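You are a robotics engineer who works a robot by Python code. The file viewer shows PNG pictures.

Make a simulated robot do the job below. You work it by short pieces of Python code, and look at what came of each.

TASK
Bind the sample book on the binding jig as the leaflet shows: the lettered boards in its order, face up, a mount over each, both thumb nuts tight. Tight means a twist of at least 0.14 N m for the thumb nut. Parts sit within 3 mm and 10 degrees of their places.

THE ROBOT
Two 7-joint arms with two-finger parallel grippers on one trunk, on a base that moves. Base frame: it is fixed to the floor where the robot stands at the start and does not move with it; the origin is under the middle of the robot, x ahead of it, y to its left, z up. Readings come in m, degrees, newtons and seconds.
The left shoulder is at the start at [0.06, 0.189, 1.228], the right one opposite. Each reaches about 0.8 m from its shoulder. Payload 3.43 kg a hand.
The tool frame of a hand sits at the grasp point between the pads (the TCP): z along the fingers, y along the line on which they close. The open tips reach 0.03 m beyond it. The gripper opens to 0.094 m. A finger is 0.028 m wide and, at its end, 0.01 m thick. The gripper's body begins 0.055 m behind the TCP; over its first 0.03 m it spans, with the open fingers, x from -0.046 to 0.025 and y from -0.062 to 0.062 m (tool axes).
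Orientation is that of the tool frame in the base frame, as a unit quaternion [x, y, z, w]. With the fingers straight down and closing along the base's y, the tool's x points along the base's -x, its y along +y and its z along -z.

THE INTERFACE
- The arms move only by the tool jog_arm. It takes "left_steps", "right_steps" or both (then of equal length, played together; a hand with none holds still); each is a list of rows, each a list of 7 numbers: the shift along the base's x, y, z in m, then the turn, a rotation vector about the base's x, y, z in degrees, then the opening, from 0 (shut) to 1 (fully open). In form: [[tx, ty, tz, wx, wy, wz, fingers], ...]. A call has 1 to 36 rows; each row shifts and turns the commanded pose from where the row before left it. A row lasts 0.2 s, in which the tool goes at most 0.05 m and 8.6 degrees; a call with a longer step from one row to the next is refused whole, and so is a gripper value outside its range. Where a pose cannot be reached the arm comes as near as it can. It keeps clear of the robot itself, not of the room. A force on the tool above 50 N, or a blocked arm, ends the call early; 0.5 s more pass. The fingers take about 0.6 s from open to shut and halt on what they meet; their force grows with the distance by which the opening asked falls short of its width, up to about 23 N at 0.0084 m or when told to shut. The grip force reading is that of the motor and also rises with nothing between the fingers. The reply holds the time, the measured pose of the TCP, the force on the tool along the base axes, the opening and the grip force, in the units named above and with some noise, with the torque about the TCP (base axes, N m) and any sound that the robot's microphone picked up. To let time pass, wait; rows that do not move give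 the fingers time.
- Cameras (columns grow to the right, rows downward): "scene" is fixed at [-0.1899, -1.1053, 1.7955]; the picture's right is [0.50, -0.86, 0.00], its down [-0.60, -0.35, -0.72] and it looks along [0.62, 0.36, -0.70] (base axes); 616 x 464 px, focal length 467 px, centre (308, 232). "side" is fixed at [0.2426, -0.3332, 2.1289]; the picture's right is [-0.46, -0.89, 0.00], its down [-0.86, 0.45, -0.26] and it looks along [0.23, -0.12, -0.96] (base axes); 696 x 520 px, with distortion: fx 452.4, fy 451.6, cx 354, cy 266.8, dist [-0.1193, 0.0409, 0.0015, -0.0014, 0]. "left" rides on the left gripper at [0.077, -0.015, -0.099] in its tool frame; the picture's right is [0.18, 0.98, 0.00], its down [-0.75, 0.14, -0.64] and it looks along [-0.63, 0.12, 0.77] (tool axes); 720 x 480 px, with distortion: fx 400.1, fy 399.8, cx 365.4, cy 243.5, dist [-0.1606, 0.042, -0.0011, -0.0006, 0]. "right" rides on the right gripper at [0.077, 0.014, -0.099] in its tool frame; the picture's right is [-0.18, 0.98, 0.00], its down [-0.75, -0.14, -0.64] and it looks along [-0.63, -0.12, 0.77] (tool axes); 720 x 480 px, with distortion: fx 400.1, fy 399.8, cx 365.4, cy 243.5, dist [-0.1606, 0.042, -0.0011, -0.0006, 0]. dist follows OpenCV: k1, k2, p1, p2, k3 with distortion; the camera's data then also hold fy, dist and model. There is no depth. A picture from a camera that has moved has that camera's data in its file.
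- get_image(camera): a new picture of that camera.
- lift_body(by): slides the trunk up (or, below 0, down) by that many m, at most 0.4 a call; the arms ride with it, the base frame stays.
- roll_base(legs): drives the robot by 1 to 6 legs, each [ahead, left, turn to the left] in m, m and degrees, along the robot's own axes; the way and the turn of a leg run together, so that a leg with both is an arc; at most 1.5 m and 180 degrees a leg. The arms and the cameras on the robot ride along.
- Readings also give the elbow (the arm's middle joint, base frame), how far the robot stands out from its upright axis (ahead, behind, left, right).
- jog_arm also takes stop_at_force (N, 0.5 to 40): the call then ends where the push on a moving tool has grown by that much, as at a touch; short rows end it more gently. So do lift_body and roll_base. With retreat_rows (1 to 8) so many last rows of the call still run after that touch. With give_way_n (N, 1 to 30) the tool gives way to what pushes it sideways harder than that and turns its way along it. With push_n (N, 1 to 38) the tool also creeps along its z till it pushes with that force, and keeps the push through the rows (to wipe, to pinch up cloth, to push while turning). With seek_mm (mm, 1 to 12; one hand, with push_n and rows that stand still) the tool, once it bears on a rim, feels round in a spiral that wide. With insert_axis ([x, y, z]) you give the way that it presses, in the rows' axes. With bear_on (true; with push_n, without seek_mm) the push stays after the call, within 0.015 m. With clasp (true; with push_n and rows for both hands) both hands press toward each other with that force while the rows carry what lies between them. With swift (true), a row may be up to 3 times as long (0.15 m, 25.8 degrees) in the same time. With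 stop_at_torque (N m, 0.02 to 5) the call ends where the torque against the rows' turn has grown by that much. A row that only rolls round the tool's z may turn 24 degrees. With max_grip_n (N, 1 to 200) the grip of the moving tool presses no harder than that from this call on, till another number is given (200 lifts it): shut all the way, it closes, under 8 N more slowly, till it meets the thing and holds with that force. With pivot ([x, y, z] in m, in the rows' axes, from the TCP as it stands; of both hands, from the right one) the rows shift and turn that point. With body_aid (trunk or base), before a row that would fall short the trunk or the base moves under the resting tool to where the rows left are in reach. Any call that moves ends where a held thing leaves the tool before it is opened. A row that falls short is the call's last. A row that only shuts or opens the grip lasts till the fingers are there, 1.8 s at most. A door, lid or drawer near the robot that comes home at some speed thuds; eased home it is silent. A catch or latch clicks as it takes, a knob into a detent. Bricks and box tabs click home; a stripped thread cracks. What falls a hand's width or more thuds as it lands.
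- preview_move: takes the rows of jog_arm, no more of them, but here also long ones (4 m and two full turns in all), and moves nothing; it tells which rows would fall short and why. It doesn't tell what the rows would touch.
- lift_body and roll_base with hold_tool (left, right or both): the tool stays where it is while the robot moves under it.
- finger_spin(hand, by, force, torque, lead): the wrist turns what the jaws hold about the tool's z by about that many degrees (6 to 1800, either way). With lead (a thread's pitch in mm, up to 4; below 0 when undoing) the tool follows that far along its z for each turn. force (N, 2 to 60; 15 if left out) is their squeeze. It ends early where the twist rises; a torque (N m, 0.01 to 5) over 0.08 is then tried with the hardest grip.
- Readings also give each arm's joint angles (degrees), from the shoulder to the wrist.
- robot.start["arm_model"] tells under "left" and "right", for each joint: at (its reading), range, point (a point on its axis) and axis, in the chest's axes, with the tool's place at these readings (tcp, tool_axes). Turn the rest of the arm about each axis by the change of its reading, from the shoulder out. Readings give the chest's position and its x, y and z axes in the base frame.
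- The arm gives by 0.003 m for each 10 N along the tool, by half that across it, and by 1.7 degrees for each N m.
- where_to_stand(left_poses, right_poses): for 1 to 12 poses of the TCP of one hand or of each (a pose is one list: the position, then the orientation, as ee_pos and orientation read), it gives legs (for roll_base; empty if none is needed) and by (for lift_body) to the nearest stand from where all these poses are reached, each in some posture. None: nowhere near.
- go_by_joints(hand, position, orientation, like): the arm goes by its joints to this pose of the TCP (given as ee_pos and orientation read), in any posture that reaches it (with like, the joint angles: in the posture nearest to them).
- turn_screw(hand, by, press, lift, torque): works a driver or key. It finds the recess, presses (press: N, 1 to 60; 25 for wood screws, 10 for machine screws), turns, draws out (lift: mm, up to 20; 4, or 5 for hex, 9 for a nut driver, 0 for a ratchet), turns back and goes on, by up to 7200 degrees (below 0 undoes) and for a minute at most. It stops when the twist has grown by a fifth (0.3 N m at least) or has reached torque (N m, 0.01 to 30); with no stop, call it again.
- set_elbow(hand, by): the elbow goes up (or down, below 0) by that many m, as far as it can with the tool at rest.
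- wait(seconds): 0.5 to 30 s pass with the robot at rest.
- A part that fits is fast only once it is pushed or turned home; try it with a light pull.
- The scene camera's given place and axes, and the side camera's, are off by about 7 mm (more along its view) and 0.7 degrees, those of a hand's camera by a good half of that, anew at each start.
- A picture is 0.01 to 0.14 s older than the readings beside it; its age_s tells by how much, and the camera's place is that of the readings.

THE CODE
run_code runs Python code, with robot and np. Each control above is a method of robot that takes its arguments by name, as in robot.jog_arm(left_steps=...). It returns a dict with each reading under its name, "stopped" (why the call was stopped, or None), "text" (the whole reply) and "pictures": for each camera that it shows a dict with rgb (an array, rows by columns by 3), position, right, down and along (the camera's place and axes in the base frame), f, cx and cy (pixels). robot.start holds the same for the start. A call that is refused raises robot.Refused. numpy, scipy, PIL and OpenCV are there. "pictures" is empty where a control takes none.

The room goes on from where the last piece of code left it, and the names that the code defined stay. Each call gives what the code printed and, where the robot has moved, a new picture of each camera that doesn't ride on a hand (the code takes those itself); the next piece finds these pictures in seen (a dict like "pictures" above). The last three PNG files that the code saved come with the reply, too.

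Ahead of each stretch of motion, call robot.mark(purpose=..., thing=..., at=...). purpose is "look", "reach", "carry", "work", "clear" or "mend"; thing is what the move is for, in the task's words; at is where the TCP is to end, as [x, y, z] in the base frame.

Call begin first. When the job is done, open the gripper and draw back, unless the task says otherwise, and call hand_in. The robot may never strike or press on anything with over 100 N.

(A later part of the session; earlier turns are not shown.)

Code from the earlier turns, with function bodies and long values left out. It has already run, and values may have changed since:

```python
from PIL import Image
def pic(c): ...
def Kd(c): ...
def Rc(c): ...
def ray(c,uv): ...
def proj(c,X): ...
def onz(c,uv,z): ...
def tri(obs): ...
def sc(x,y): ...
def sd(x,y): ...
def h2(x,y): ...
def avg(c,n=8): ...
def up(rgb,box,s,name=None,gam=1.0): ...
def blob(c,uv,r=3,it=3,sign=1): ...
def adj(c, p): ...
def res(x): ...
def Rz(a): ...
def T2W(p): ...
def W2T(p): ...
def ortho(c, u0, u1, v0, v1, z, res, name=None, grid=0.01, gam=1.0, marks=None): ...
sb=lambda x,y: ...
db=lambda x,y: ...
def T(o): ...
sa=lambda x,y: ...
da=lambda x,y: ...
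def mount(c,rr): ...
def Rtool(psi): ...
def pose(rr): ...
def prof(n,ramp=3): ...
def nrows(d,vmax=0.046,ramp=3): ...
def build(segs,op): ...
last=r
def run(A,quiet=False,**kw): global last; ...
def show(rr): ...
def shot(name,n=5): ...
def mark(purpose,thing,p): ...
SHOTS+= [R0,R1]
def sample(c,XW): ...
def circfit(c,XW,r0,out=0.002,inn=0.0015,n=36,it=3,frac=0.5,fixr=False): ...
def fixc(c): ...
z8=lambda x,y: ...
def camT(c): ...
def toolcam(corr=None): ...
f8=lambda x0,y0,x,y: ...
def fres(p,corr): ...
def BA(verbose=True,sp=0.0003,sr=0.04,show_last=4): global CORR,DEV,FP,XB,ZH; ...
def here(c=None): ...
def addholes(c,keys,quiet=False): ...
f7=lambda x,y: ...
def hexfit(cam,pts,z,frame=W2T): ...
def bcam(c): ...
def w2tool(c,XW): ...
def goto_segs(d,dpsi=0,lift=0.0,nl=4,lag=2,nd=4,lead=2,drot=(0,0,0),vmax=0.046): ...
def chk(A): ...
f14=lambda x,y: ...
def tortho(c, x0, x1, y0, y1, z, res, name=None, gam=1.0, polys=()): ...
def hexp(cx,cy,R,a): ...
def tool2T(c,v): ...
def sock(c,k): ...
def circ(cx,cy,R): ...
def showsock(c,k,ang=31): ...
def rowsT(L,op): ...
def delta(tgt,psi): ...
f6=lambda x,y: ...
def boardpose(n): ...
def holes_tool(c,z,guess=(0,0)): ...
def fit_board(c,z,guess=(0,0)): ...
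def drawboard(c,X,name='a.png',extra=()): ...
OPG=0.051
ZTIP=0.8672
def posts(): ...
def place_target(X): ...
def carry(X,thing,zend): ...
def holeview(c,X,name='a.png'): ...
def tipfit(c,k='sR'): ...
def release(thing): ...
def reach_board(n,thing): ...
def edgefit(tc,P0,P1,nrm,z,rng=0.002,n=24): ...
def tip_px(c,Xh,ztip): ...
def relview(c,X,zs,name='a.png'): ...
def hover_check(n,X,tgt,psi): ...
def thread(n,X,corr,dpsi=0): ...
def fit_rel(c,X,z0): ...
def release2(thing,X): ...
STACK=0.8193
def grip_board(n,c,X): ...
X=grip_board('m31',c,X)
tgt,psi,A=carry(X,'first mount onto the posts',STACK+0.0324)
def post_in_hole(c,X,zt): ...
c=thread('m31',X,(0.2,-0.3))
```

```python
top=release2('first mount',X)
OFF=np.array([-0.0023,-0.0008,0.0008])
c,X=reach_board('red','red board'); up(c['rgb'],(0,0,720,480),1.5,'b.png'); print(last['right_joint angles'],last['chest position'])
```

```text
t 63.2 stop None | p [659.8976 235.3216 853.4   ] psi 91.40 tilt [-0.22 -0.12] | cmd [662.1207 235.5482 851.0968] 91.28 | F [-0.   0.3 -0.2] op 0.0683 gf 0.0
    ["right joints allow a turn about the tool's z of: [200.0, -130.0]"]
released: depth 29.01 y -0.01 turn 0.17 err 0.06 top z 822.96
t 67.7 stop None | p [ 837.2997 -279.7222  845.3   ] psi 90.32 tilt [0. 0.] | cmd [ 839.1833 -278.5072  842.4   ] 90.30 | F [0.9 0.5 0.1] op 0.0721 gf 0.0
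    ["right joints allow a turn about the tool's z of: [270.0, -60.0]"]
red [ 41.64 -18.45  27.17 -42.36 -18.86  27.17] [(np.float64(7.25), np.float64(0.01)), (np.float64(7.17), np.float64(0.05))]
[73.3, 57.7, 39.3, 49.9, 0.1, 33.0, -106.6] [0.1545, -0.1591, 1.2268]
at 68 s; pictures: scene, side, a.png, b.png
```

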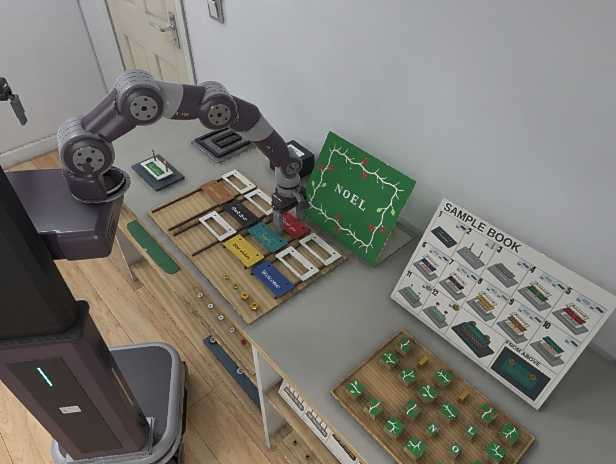

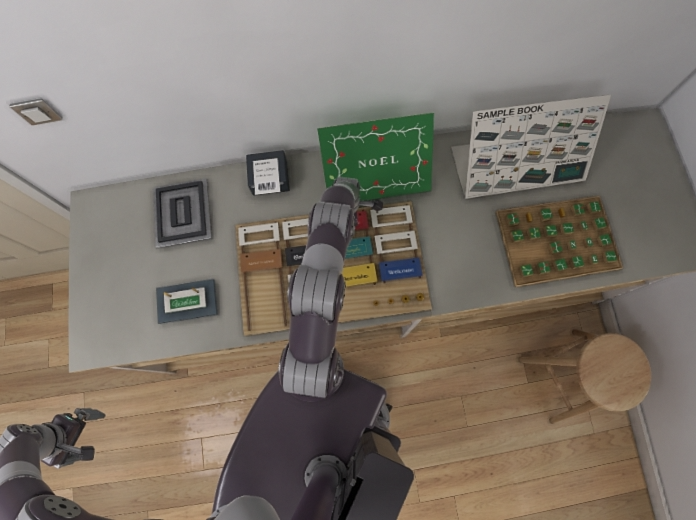

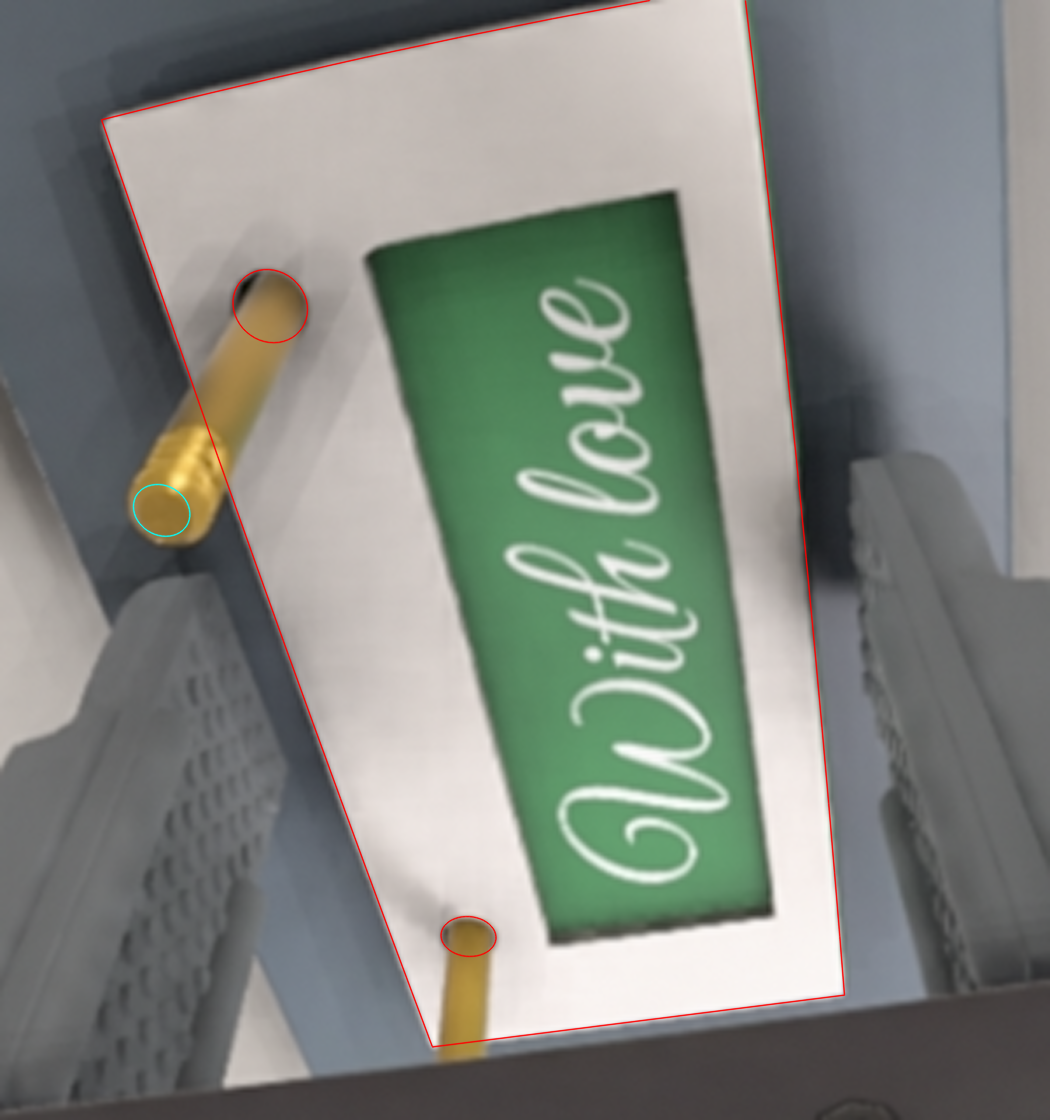

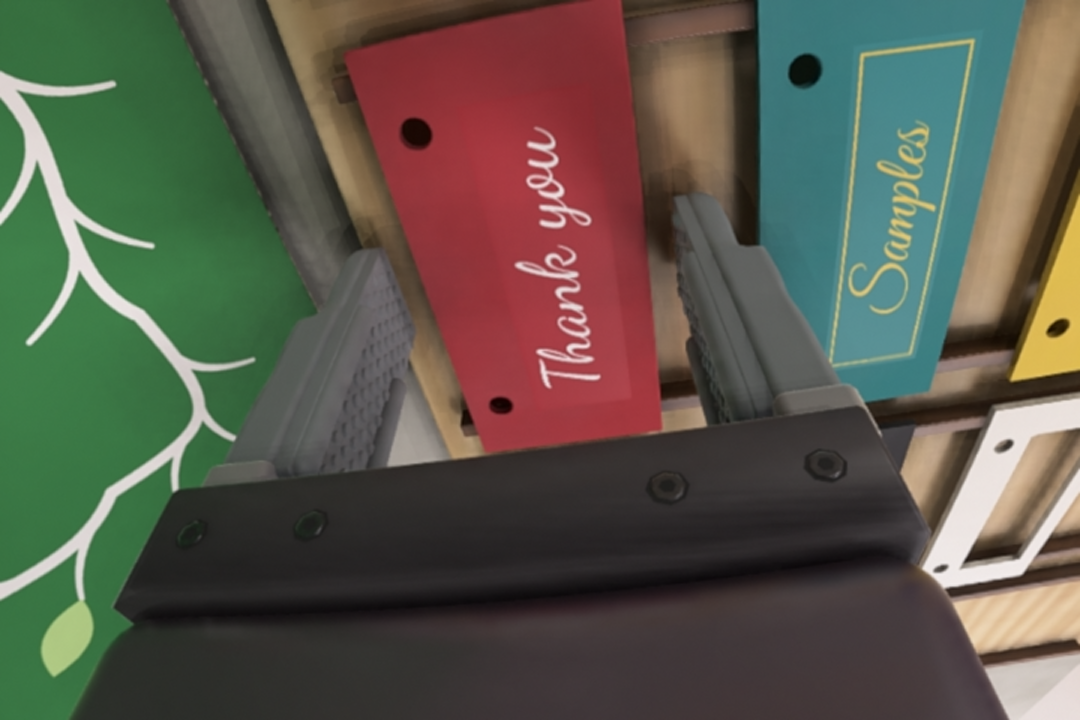

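```python
NST=3
def stackz(): return 0.81365+0.003*NST
def put(n,thing,c,X):
    global STACK
    STACK=stackz()
    X=grip_board(n,c,X)
    tgt,psi,A=carry(X,thing+' onto the posts',STACK+0.0324)
    c,X2,e,ep=hover_check(n,X,tgt,psi)
    assert np.abs(X2-X).max()<0.0012,'board moved in the grip'
    zt=(camT(c)[0][2]+pose(last)[0][2])/2-ZTIP
    b=post_in_hole(c,X,zt); v=np.array([-b[2]*1000+0.2,-b[1]*1000+0.3]); print('post - hole',np.round(v,2),'fit',round(b[0],4),round(b[3],3),'readings',np.round(e[:2]*1000,2))
    m=(v+e[:2]*1000)/2
    assert np.linalg.norm(m)<1.8 and np.linalg.norm(v-e[:2]*1000)<1.8 and abs(ep)<0.7,'check by eye'
    c=thread(n,X,0.35*m); relview(c,X,X[0][2],'c.png')
    return X
X=put('red','red board',c,X)
```

```text
t 68.7 stop None | p [ 838.8061 -279.1829  844.5   ] psi 90.32 tilt [-0.16 -0.03] | cmd [ 839.1833 -278.5072  842.4   ] 90.30 | F [-0.1  0.2  0.1] op 0.0571 gf 14.1
    ["right joints allow a turn about the tool's z of: [270.0, -60.0]"]
[ 41.76 -18.72  26.17 -42.24 -19.12  26.17] [(np.float64(7.34), np.float64(0.01)), (np.float64(7.24), np.float64(0.05))]
t 72.4 stop None | p [658.2239 233.7664 901.5   ] psi 91.15 tilt [-0.09  0.07] | cmd [661.5644 235.498  901.0702] 91.38 | F [-0.1 -0.3  0.4] op 0.0571 gf 13.3
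    ["right joints allow a turn about the tool's z of: [200.0, -130.0]"]
held [ 41.71 -18.83  26.4  -42.29 -19.14  26.4 ] [(np.float64(7.48), np.float64(0.09)), (np.float64(7.36), np.float64(0.07))]
to go: cam [1.45 2.11 0.76] tcp [1.04 0.93 0.37] psi 0.02 0.13 tilt [-0.17 -0.11]
post - hole [0.5 0.8] fit 0.0259 0.453 readings [1.25 1.52]
t 75.1 stop None | p [660.3951 235.7122 856.8   ] psi 91.15 tilt [-0.09  0.07] | cmd [661.8701 235.9041 854.2468] 91.38 | F [-0.8 -0.7 -0.9] op 0.0571 gf 14.0
    ["right joints allow a turn about the tool's z of: [200.0, -130.0]"]
cam [660.62 235.83 855.96]
at 75 s; pictures: scene, side, b.png, c.png
```

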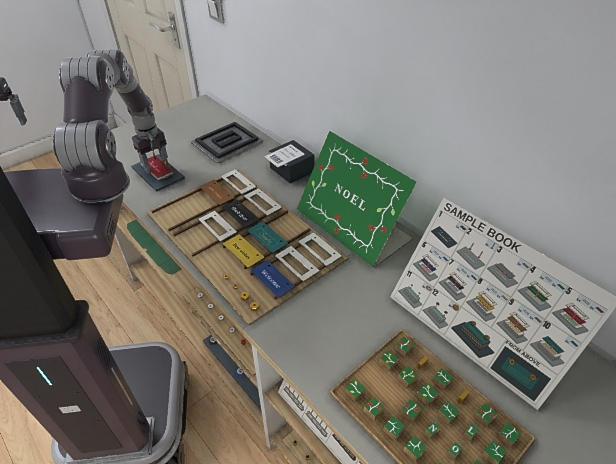

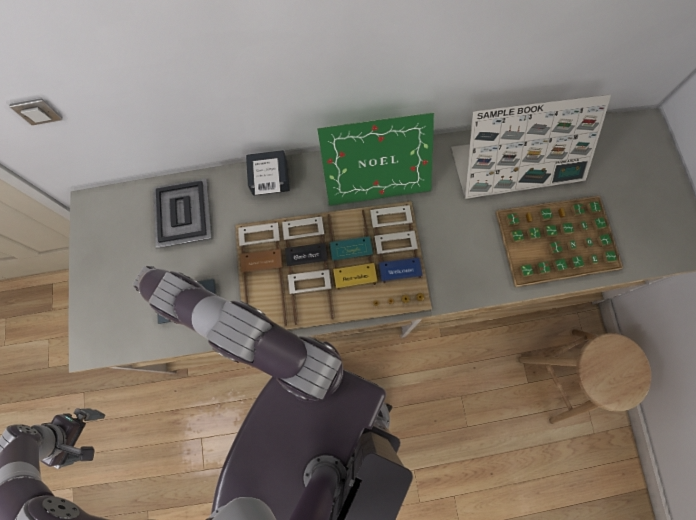

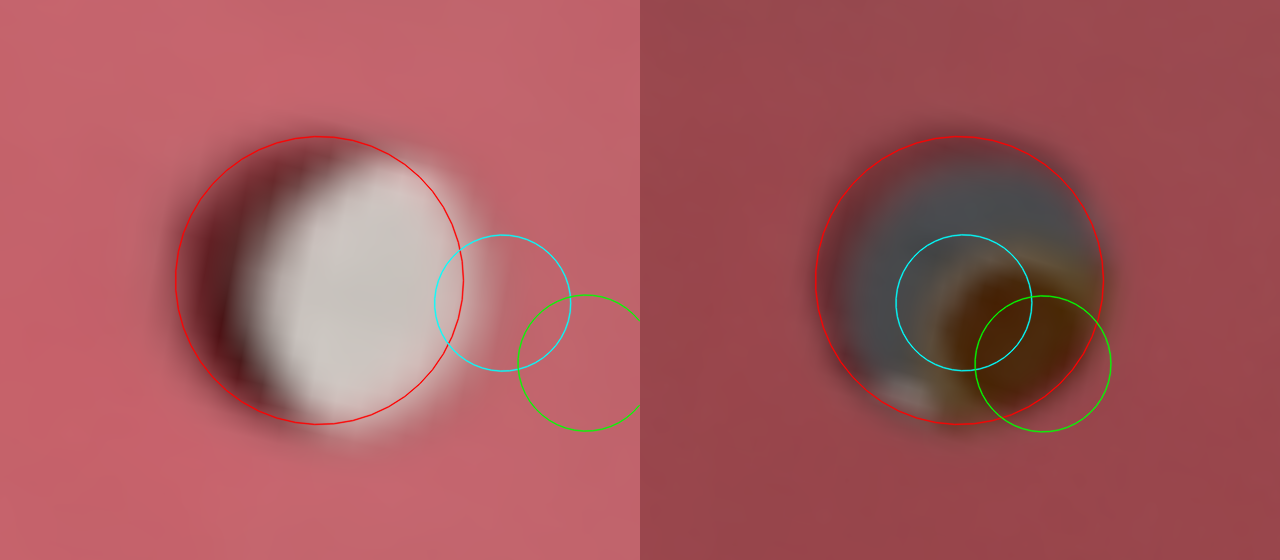

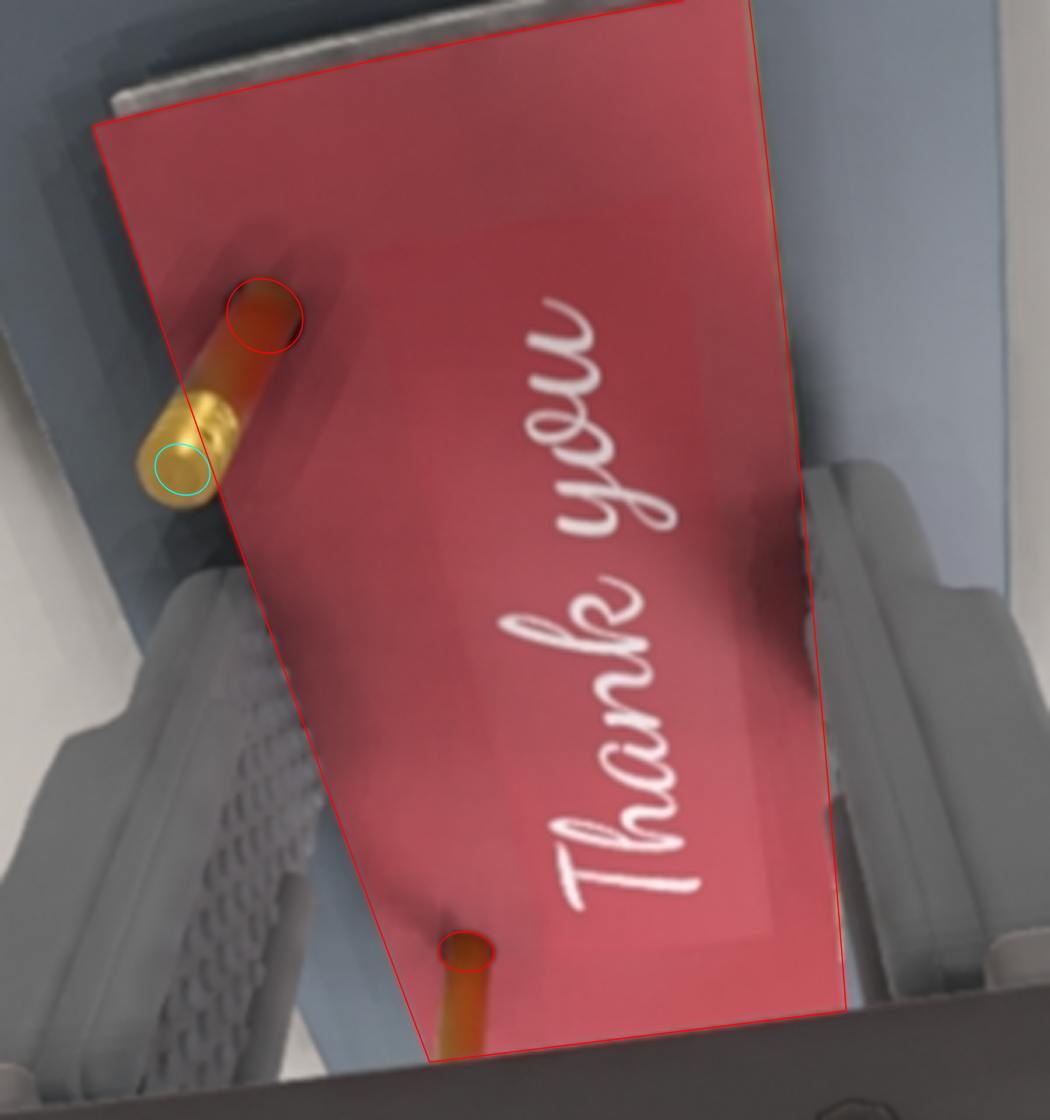

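```python
def put(n,thing,c,X):
    global STACK
    STACK=stackz()
    X=grip_board(n,c,X)
    tgt,psi,A=carry(X,thing+' onto the posts',STACK+0.0324)
    c,X2,e,ep=hover_check(n,X,tgt,psi)
    globals().update(X=X,c=c)
    assert np.abs(X2-X).max()<0.0012,'board moved in the grip'
    zt=(camT(c)[0][2]+pose(last)[0][2])/2-ZTIP
    b=post_in_hole(c,X,zt); v=np.array([-b[2]*1000+0.2,-b[1]*1000+0.3]); print('post - hole',np.round(v,2),'fit',round(b[0],4),round(b[3],3),'readings',np.round(e[:2]*1000,2))
    m=(v+e[:2]*1000)/2
    assert np.linalg.norm(m)<1.8 and np.linalg.norm(v-e[:2]*1000)<1.8 and abs(ep)<0.7,'check by eye'
    c=thread(n,X,0.2*m+[0,-0.1]); relview(c,X,X[0][2],'c.png')
    return X
def cycle(prev,n,thing):
    global NST,X,c
    top=release2(prev,X); NST+=1; print('expected top',stackz()*1000)
    assert abs(top-stackz())<0.0018
    c,X=reach_board(n,thing)
    X=put(n,thing,c,X)
    a=np.hstack([np.array(Image.open('a.png')),np.array(Image.open('c.png'))]); Image.fromarray(a).resize((1400,747)).save('c.png')
    import os; os.remove('a.png')
cycle('red board','m21','second mount')
```

```text
t 75.7 stop None | p [660.2673 235.7726 856.6   ] psi 91.15 tilt [-0.09  0.07] | cmd [661.8701 235.9041 854.2468] 91.38 | F [ 0.3 -0.8  0.1] op 0.0683 gf 0.0
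    ["right joints allow a turn about the tool's z of: [200.0, -130.0]"]
released: depth 29.71 y 0.04 turn 0.15 err 0.08 top z 826.14
expected top 825.65
t 79.4 stop None | p [ 663.8877 -141.594   844.6   ] psi 89.91 tilt [ 0.03 -0.16] | cmd [ 666.8636 -140.6776  842.4   ] 89.64 | F [ 0.5 -0.   0.7] op 0.0726 gf 0.0
    ["right joints allow a turn about the tool's z of: [360.0, -240.0]"]
m21 [ 41.78 -19.44  27.74 -42.22 -20.16  27.74] [(np.float64(7.14), np.float64(0.01)), (np.float64(7.0), np.float64(0.06))]
t 80.4 stop None | p [ 663.9214 -141.6882  844.5   ] psi 89.50 tilt [-0.11 -0.35] | cmd [ 666.8636 -140.6776  842.4   ] 89.64 | F [0.9 0.1 0.1] op 0.0572 gf 13.6
    ["right joints allow a turn about the tool's z of: [360.0, -240.0]"]
[ 41.5  -18.76  27.29 -42.5  -19.06  27.29] [(np.float64(7.22), np.float64(0.01)), (np.float64(7.03), np.float64(0.09))]
t 83.5 stop None | p [658.9969 234.5742 902.    ] psi 91.56 tilt [-0.13 -0.19] | cmd [661.5789 235.2694 902.1861] 91.31 | F [-0.1 -0.  -0.6] op 0.0572 gf 14.4
    ["right joints allow a turn about the tool's z of: [200.0, -130.0]"]
held [ 41.42 -18.84  27.45 -42.58 -19.04  27.45] [(np.float64(7.25), np.float64(0.01)), (np.float64(7.18), np.float64(0.01))]
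to go: cam [1.18 0.83 1.48] tcp [ 0.28 -0.1   0.99] psi -0.28 -0.35 tilt [ 0.11 -0.23]
post - hole [-0.3  0.5] fit 0.027 0.36 readings [0.73 0.37]
t 86.1 stop None | p [660.0929 235.0729 859.    ] psi 91.47 tilt [-0.13 -0.19] | cmd [661.6219 235.2559 857.2468] 91.31 | F [-0.2  0.2  0.3] op 0.0572 gf 14.0
    ["right joints allow a turn about the tool's z of: [200.0, -130.0]"]
cam [659.47 233.65 857.74]
at 86 s; pictures: scene, side, b.png, c.png
```

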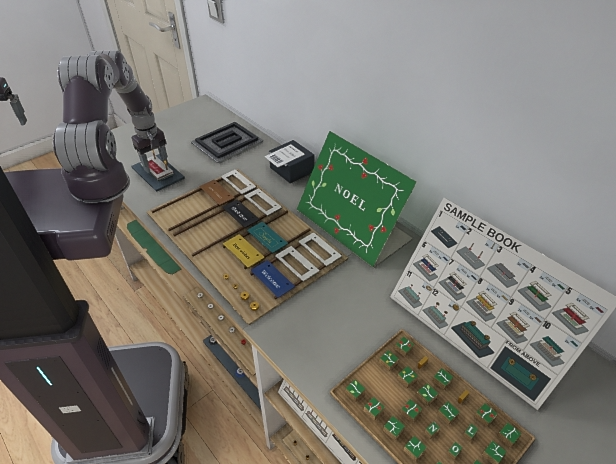

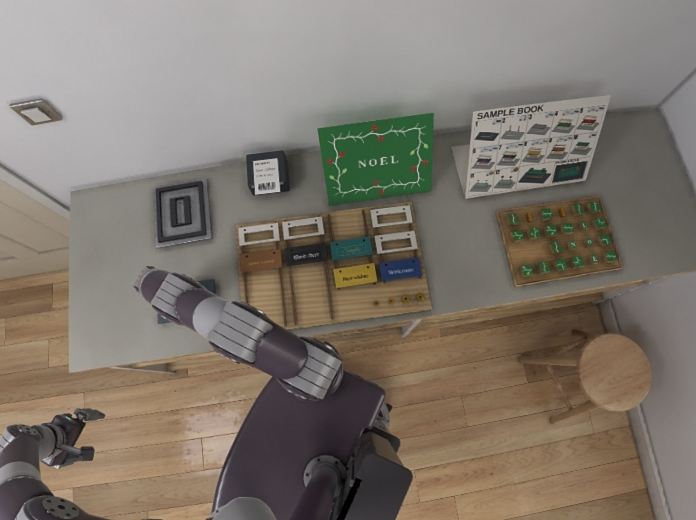

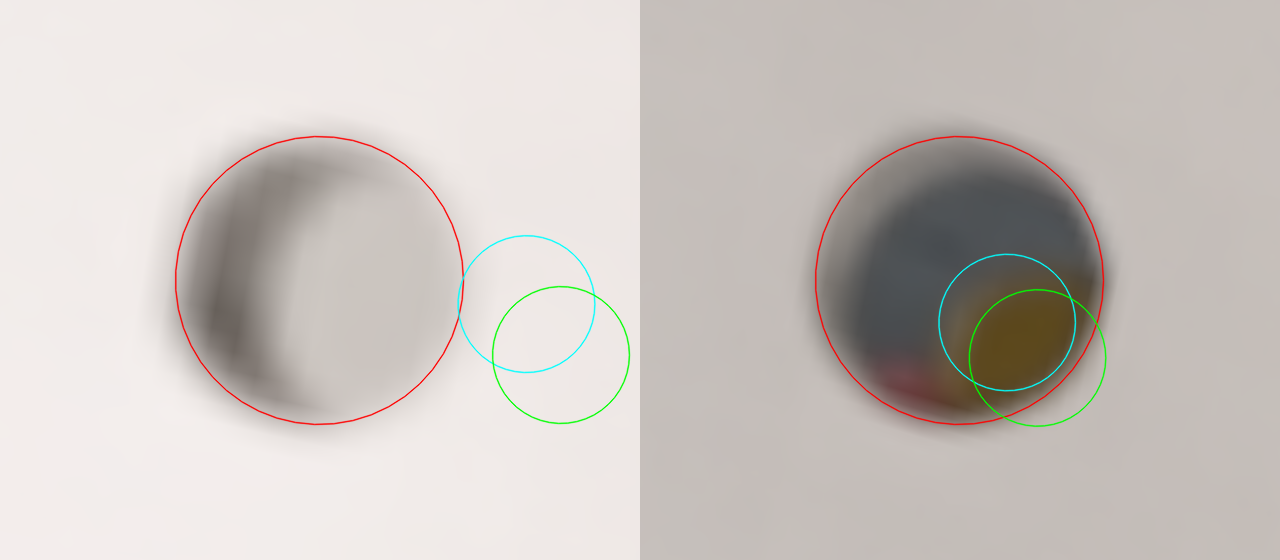

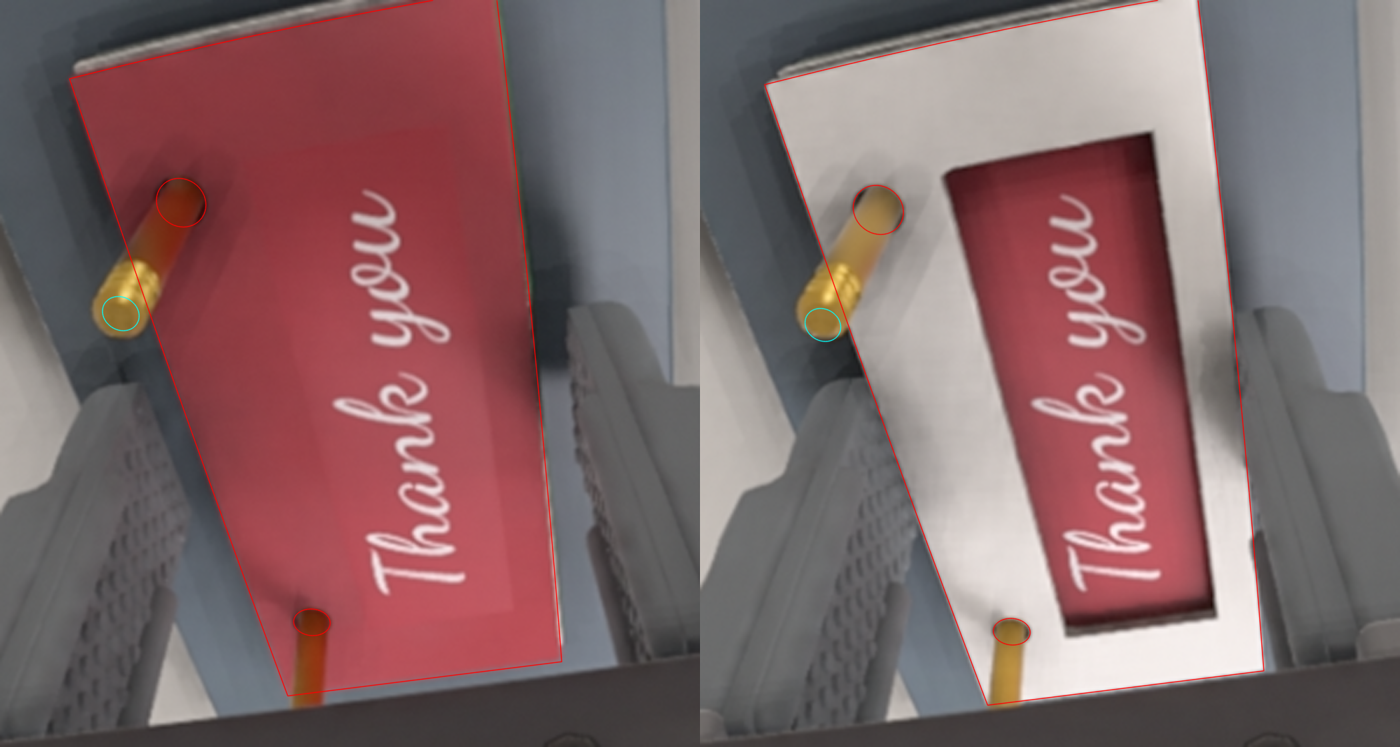

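```python
ZPICK=0.8427
cycle('second mount','blue','blue board')
```

```text
t 86.7 stop None | p [660.0929 235.0729 859.1   ] psi 91.47 tilt [-0.22 -0.12] | cmd [661.6219 235.2559 857.2468] 91.31 | F [-0.4 -0.4  0.2] op 0.0681 gf 0.1
    ["right joints allow a turn about the tool's z of: [200.0, -130.0]"]
released: depth 29.51 y 0.06 turn 0.2 err 0.04 top z 828.66
expected top 828.65
t 91.6 stop None | p [ 665.7633 -415.5992  845.    ] psi 89.50 tilt [-0.11 -0.35] | cmd [ 666.8677 -416.3899  841.9   ] 89.35 | F [-0.3 -0.3  0.2] op 0.0712 gf 0.1
    ["right joints allow a turn about the tool's z of: [300.0, -40.0]"]
blue [ 42.89 -17.65  26.98 -41.11 -17.67  26.98] [(np.float64(7.3), np.float64(0.01)), (np.float64(7.14), np.float64(0.05))]
t 92.8 stop None | p [ 665.6494 -416.171   844.7   ] psi 89.50 tilt [-0.2  -0.28] | cmd [ 666.8677 -416.3899  841.9   ] 89.35 | F [ 1.3 -0.5 -0.8] op 0.0571 gf 13.9
    ["right joints allow a turn about the tool's z of: [300.0, -40.0]"]
[ 42.36 -18.84  26.42 -41.64 -18.89  26.42] [(np.float64(7.36), np.float64(0.05)), (np.float64(7.27), np.float64(0.09))]
t 96.9 stop None | p [657.079  235.4808 903.8   ] psi 90.99 tilt [0. 0.] | cmd [661.6054 236.1782 901.3213] 91.15 | F [ 0.3 -0.2  0.9] op 0.0571 gf 13.8
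    ["right joints allow a turn about the tool's z of: [200.0, -130.0]"]
held [ 42.33 -18.98  26.61 -41.67 -18.87  26.61] [(np.float64(7.38), np.float64(0.01)), (np.float64(7.34), np.float64(0.09))]
to go: cam [-0.49  0.96 -0.59] tcp [ 2.23 -0.1  -1.68] psi -0.02 0.06 tilt [-0.14 -0.12]
post - hole [1.1 0.6] fit 0.0182 0.284 readings [0.87 0.43]
t 99.3 stop None | p [659.2921 235.5297 861.3   ] psi 90.99 tilt [ 0.09 -0.07] | cmd [661.8022 236.1811 860.2468] 91.15 | F [ 0.3  0.5 -0.1] op 0.0571 gf 14.5
    ["right joints allow a turn about the tool's z of: [200.0, -130.0]"]
cam [659.88 235.52 860.85]
at 99 s; pictures: scene, side, b.png, c.png
```

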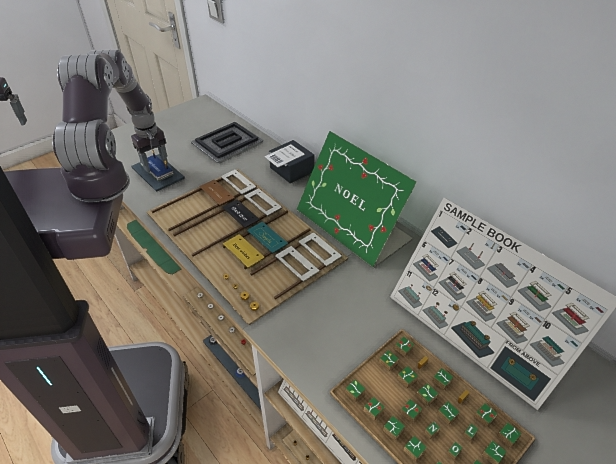

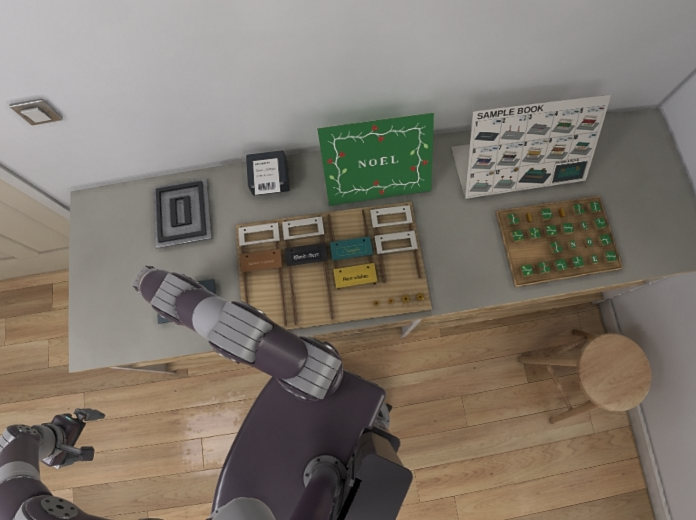

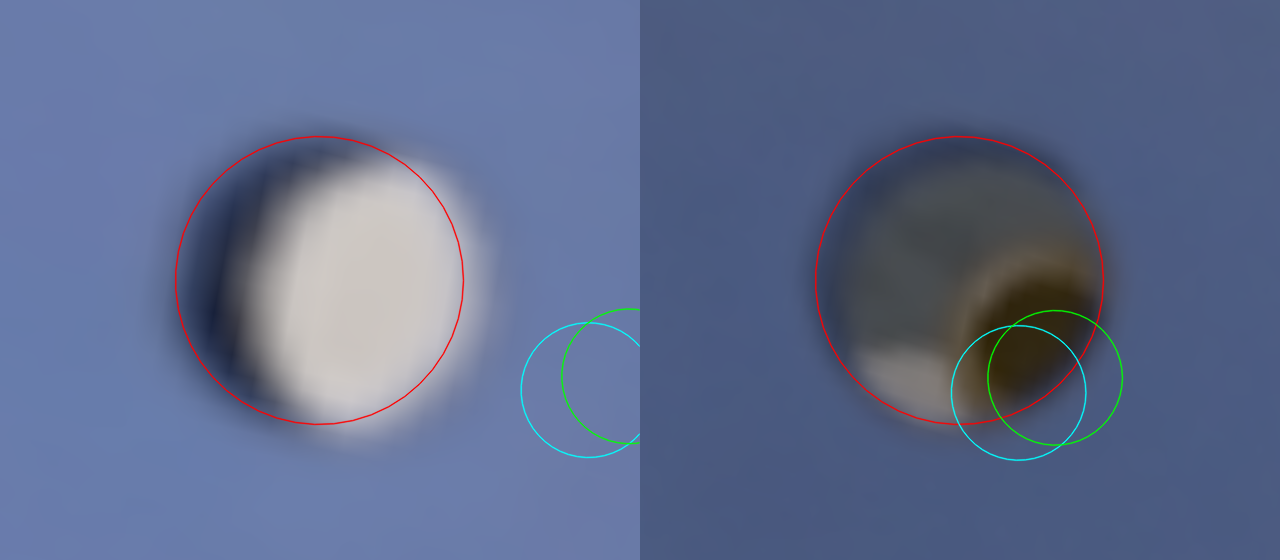

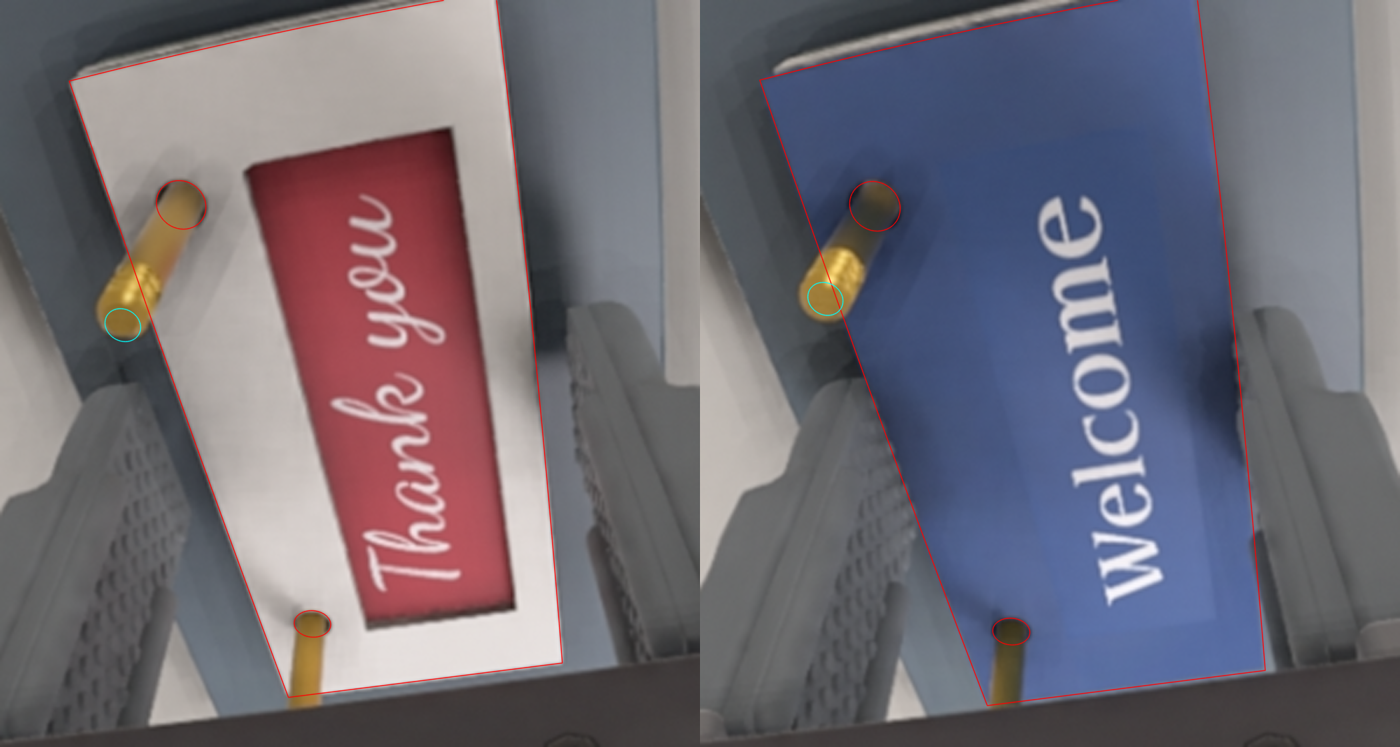

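```python
OFF=np.array([-0.0021,-0.0006,0.0008])
cycle('blue board','m13','third mount')
```

```text
t 99.9 stop None | p [659.3258 235.4355 861.4   ] psi 90.99 tilt [-0.07 -0.09] | cmd [661.8022 236.1811 860.2468] 91.15 | F [ 0.3  0.7 -0.3] op 0.0682 gf 0.0
    ["right joints allow a turn about the tool's z of: [200.0, -130.0]"]
released: depth 29.82 y 0.04 turn 0.16 err 0.13 top z 831.22
expected top 831.65
t 104.8 stop None | p [ 752.2585 -419.2561  843.6   ] psi 90.07 tilt [-0.09  0.07] | cmd [ 752.8886 -416.7459  841.9   ] 90.11 | F [ 0.8 -0.  -0.7] op 0.0712 gf 0.0
    ["right joints allow a turn about the tool's z of: [290.0, -40.0]"]
m13 [ 40.41 -17.57  27.06 -43.59 -17.8   27.06] [(np.float64(7.19), np.float64(0.02)), (np.float64(7.05), np.float64(0.01))]
t 106.4 stop None | p [ 753.1848 -416.8     844.4   ] psi 90.07 tilt [-0.19  0.13] | cmd [ 752.8886 -416.7459  841.9   ] 90.11 | F [ 0.5 -0.2  0.2] op 0.057 gf 13.8
    ["right joints allow a turn about the tool's z of: [290.0, -40.0]"]
[ 39.78 -19.08  26.78 -44.22 -18.93  26.78] [(np.float64(7.24), np.float64(0.0)), (np.float64(7.05), np.float64(0.0))]
t 111.1 stop None | p [658.4262 233.2015 905.5   ] psi 90.90 tilt [0.16 0.03] | cmd [661.3061 233.4409 901.6784] 91.01 | F [ 0.4 -1.2 -0.1] op 0.057 gf 13.7
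    ["right joints allow a turn about the tool's z of: [200.0, -130.0]"]
held [ 39.66 -19.21  27.1  -44.34 -18.97  27.1 ] [(np.float64(7.3), np.float64(0.0)), (np.float64(7.28), np.float64(0.02))]
to go: cam [-0.32 -1.96 -1.22] tcp [ 0.78 -0.36 -3.02] psi 0.05 0.02 tilt [ 0.02 -0.  ]
post - hole [ 1.7 -0.5] fit 0.0465 0.313 readings [ 0.23 -1.16]
t 113.3 stop None | p [658.2589 232.1856 865.6   ] psi 90.90 tilt [0.13 0.19] | cmd [661.499  233.1749 863.2468] 91.01 | F [1.2 0.3 0.3] op 0.057 gf 14.0
    ["right joints allow a turn about the tool's z of: [200.0, -130.0]"]
cam [658.06 232.26 864.33]
at 113 s; pictures: scene, side, b.png, c.png
```

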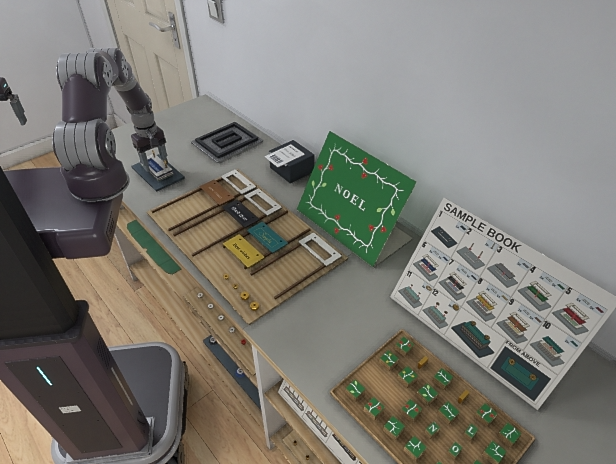

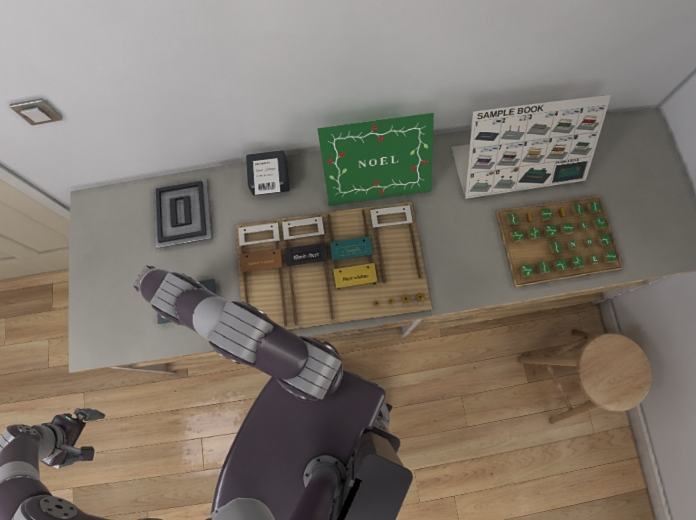

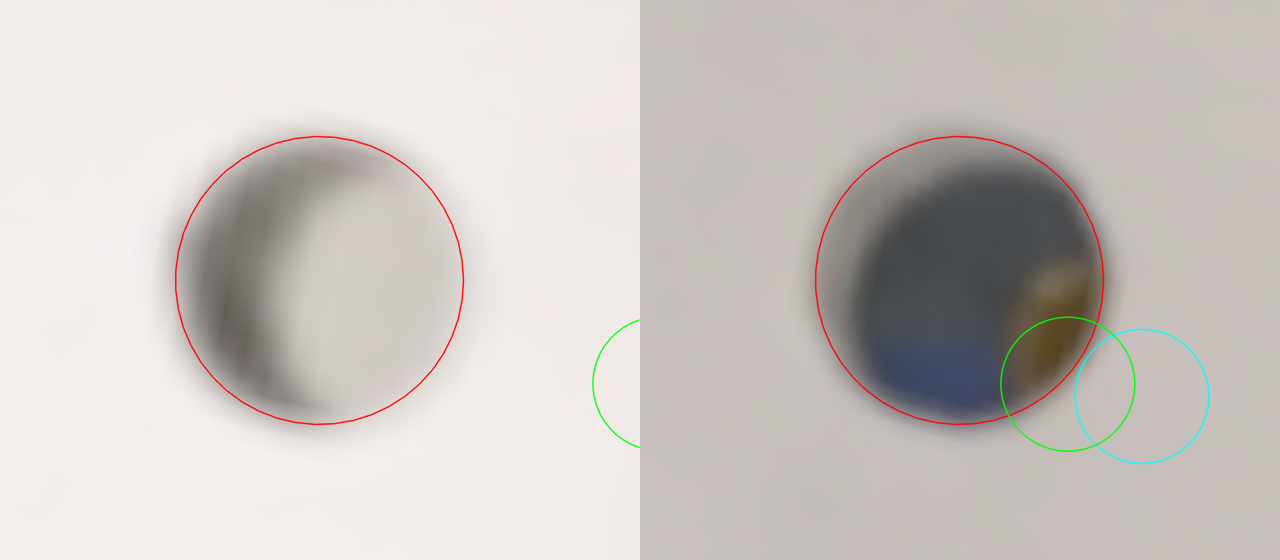

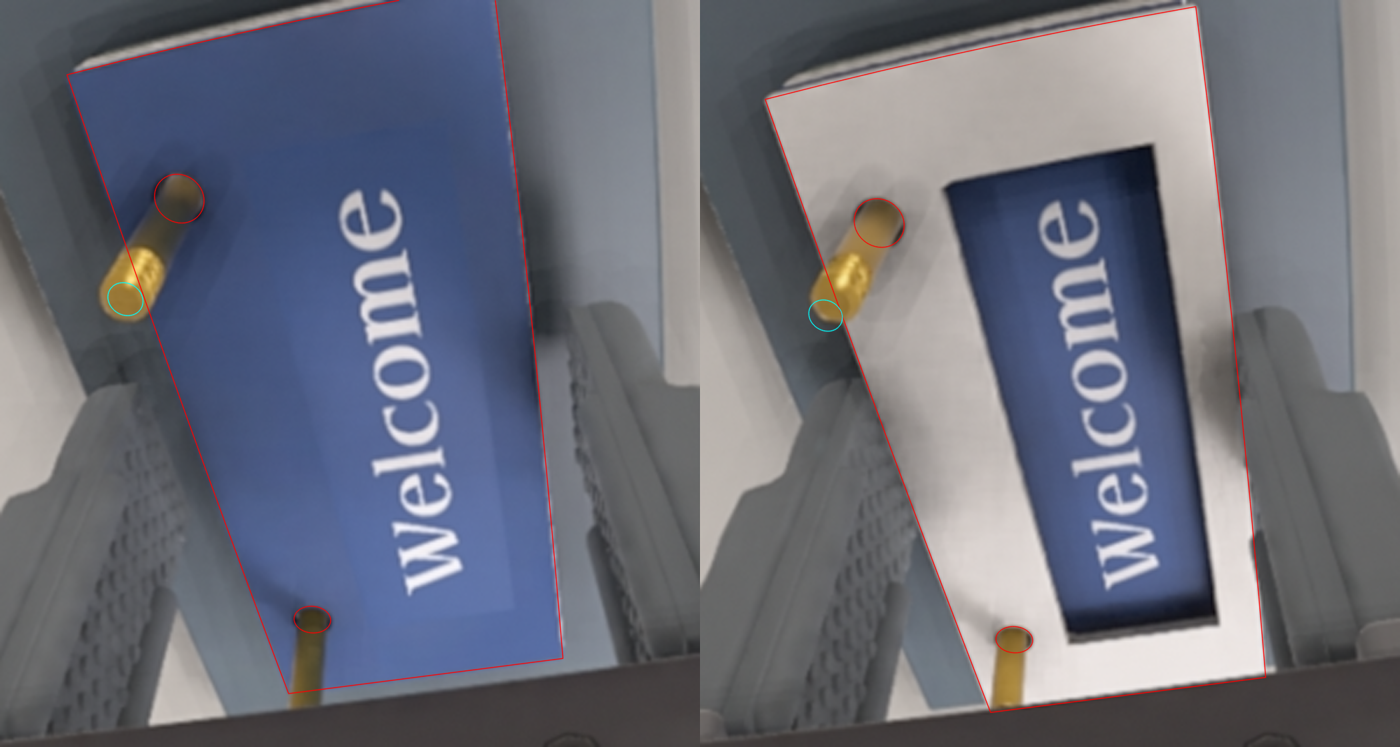

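```python
OFF=np.array([-0.0023,-0.0007,0.0009])
cycle('third mount','black','black board')
```

```text
t 113.9 stop None | p [658.1043 232.0241 865.6   ] psi 90.90 tilt [0.16 0.03] | cmd [661.499  233.1749 863.2468] 91.01 | F [-0.2 -0.3  0. ] op 0.0683 gf 0.0
    ["right joints allow a turn about the tool's z of: [200.0, -130.0]"]
released: depth 30.69 y -0.86 turn -0.12 err 0.04 top z 833.92
expected top 834.65
t 117.7 stop None | p [ 749.6331 -141.3769  843.4   ] psi 89.75 tilt [ 0.09 -0.07] | cmd [ 752.8365 -140.7359  841.8   ] 89.89 | F [-0.5  0.3  0.2] op 0.0722 gf 0.2
    ["right joints allow a turn about the tool's z of: [260.0, -80.0]"]
black [ 41.44 -18.84  26.2  -42.56 -18.92  26.2 ] [(np.float64(7.44), np.float64(0.01)), (np.float64(7.23), np.float64(0.05))]
t 119.3 stop None | p [ 750.628  -140.5958  843.5   ] psi 89.91 tilt [-0.04 -0.25] | cmd [ 752.8365 -140.7359  841.8   ] 89.89 | F [ 0.5 -0.1 -0.1] op 0.0572 gf 13.6
    ["right joints allow a turn about the tool's z of: [260.0, -80.0]"]
[ 41.58 -18.86  25.91 -42.42 -18.92  25.91] [(np.float64(7.44), np.float64(0.0)), (np.float64(7.16), np.float64(0.09))]
t 122.9 stop None | p [660.0802 234.2186 903.2   ] psi 90.90 tilt [-0.1  -0.35] | cmd [661.5961 235.2982 900.7056] 91.15 | F [-0.4 -1.1 -0.2] op 0.0572 gf 13.4
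    ["right joints allow a turn about the tool's z of: [200.0, -130.0]"]
held [ 41.79 -18.84  25.79 -42.21 -18.86  25.79] [(np.float64(7.73), np.float64(0.1)), (np.float64(7.4), np.float64(0.1))]
to go: cam [-1.53  1.81 -0.83] tcp [-0.78  0.38 -1.59] psi 0.19 0.16 tilt [-0.01 -0.34]
post - hole [-0.5  1.5] fit 0.0166 0.319 readings [-1.16  1.09]
t 125.2 stop None | p [658.5668 233.9954 868.8   ] psi 90.90 tilt [-0.1  -0.35] | cmd [661.4305 235.4574 866.1468] 91.15 | F [ 0.   0.2 -0.2] op 0.0572 gf 13.7
    ["right joints allow a turn about the tool's z of: [200.0, -130.0]"]
cam [658.99 233.71 867.25]
at 125 s; pictures: scene, side, b.png, c.png
```

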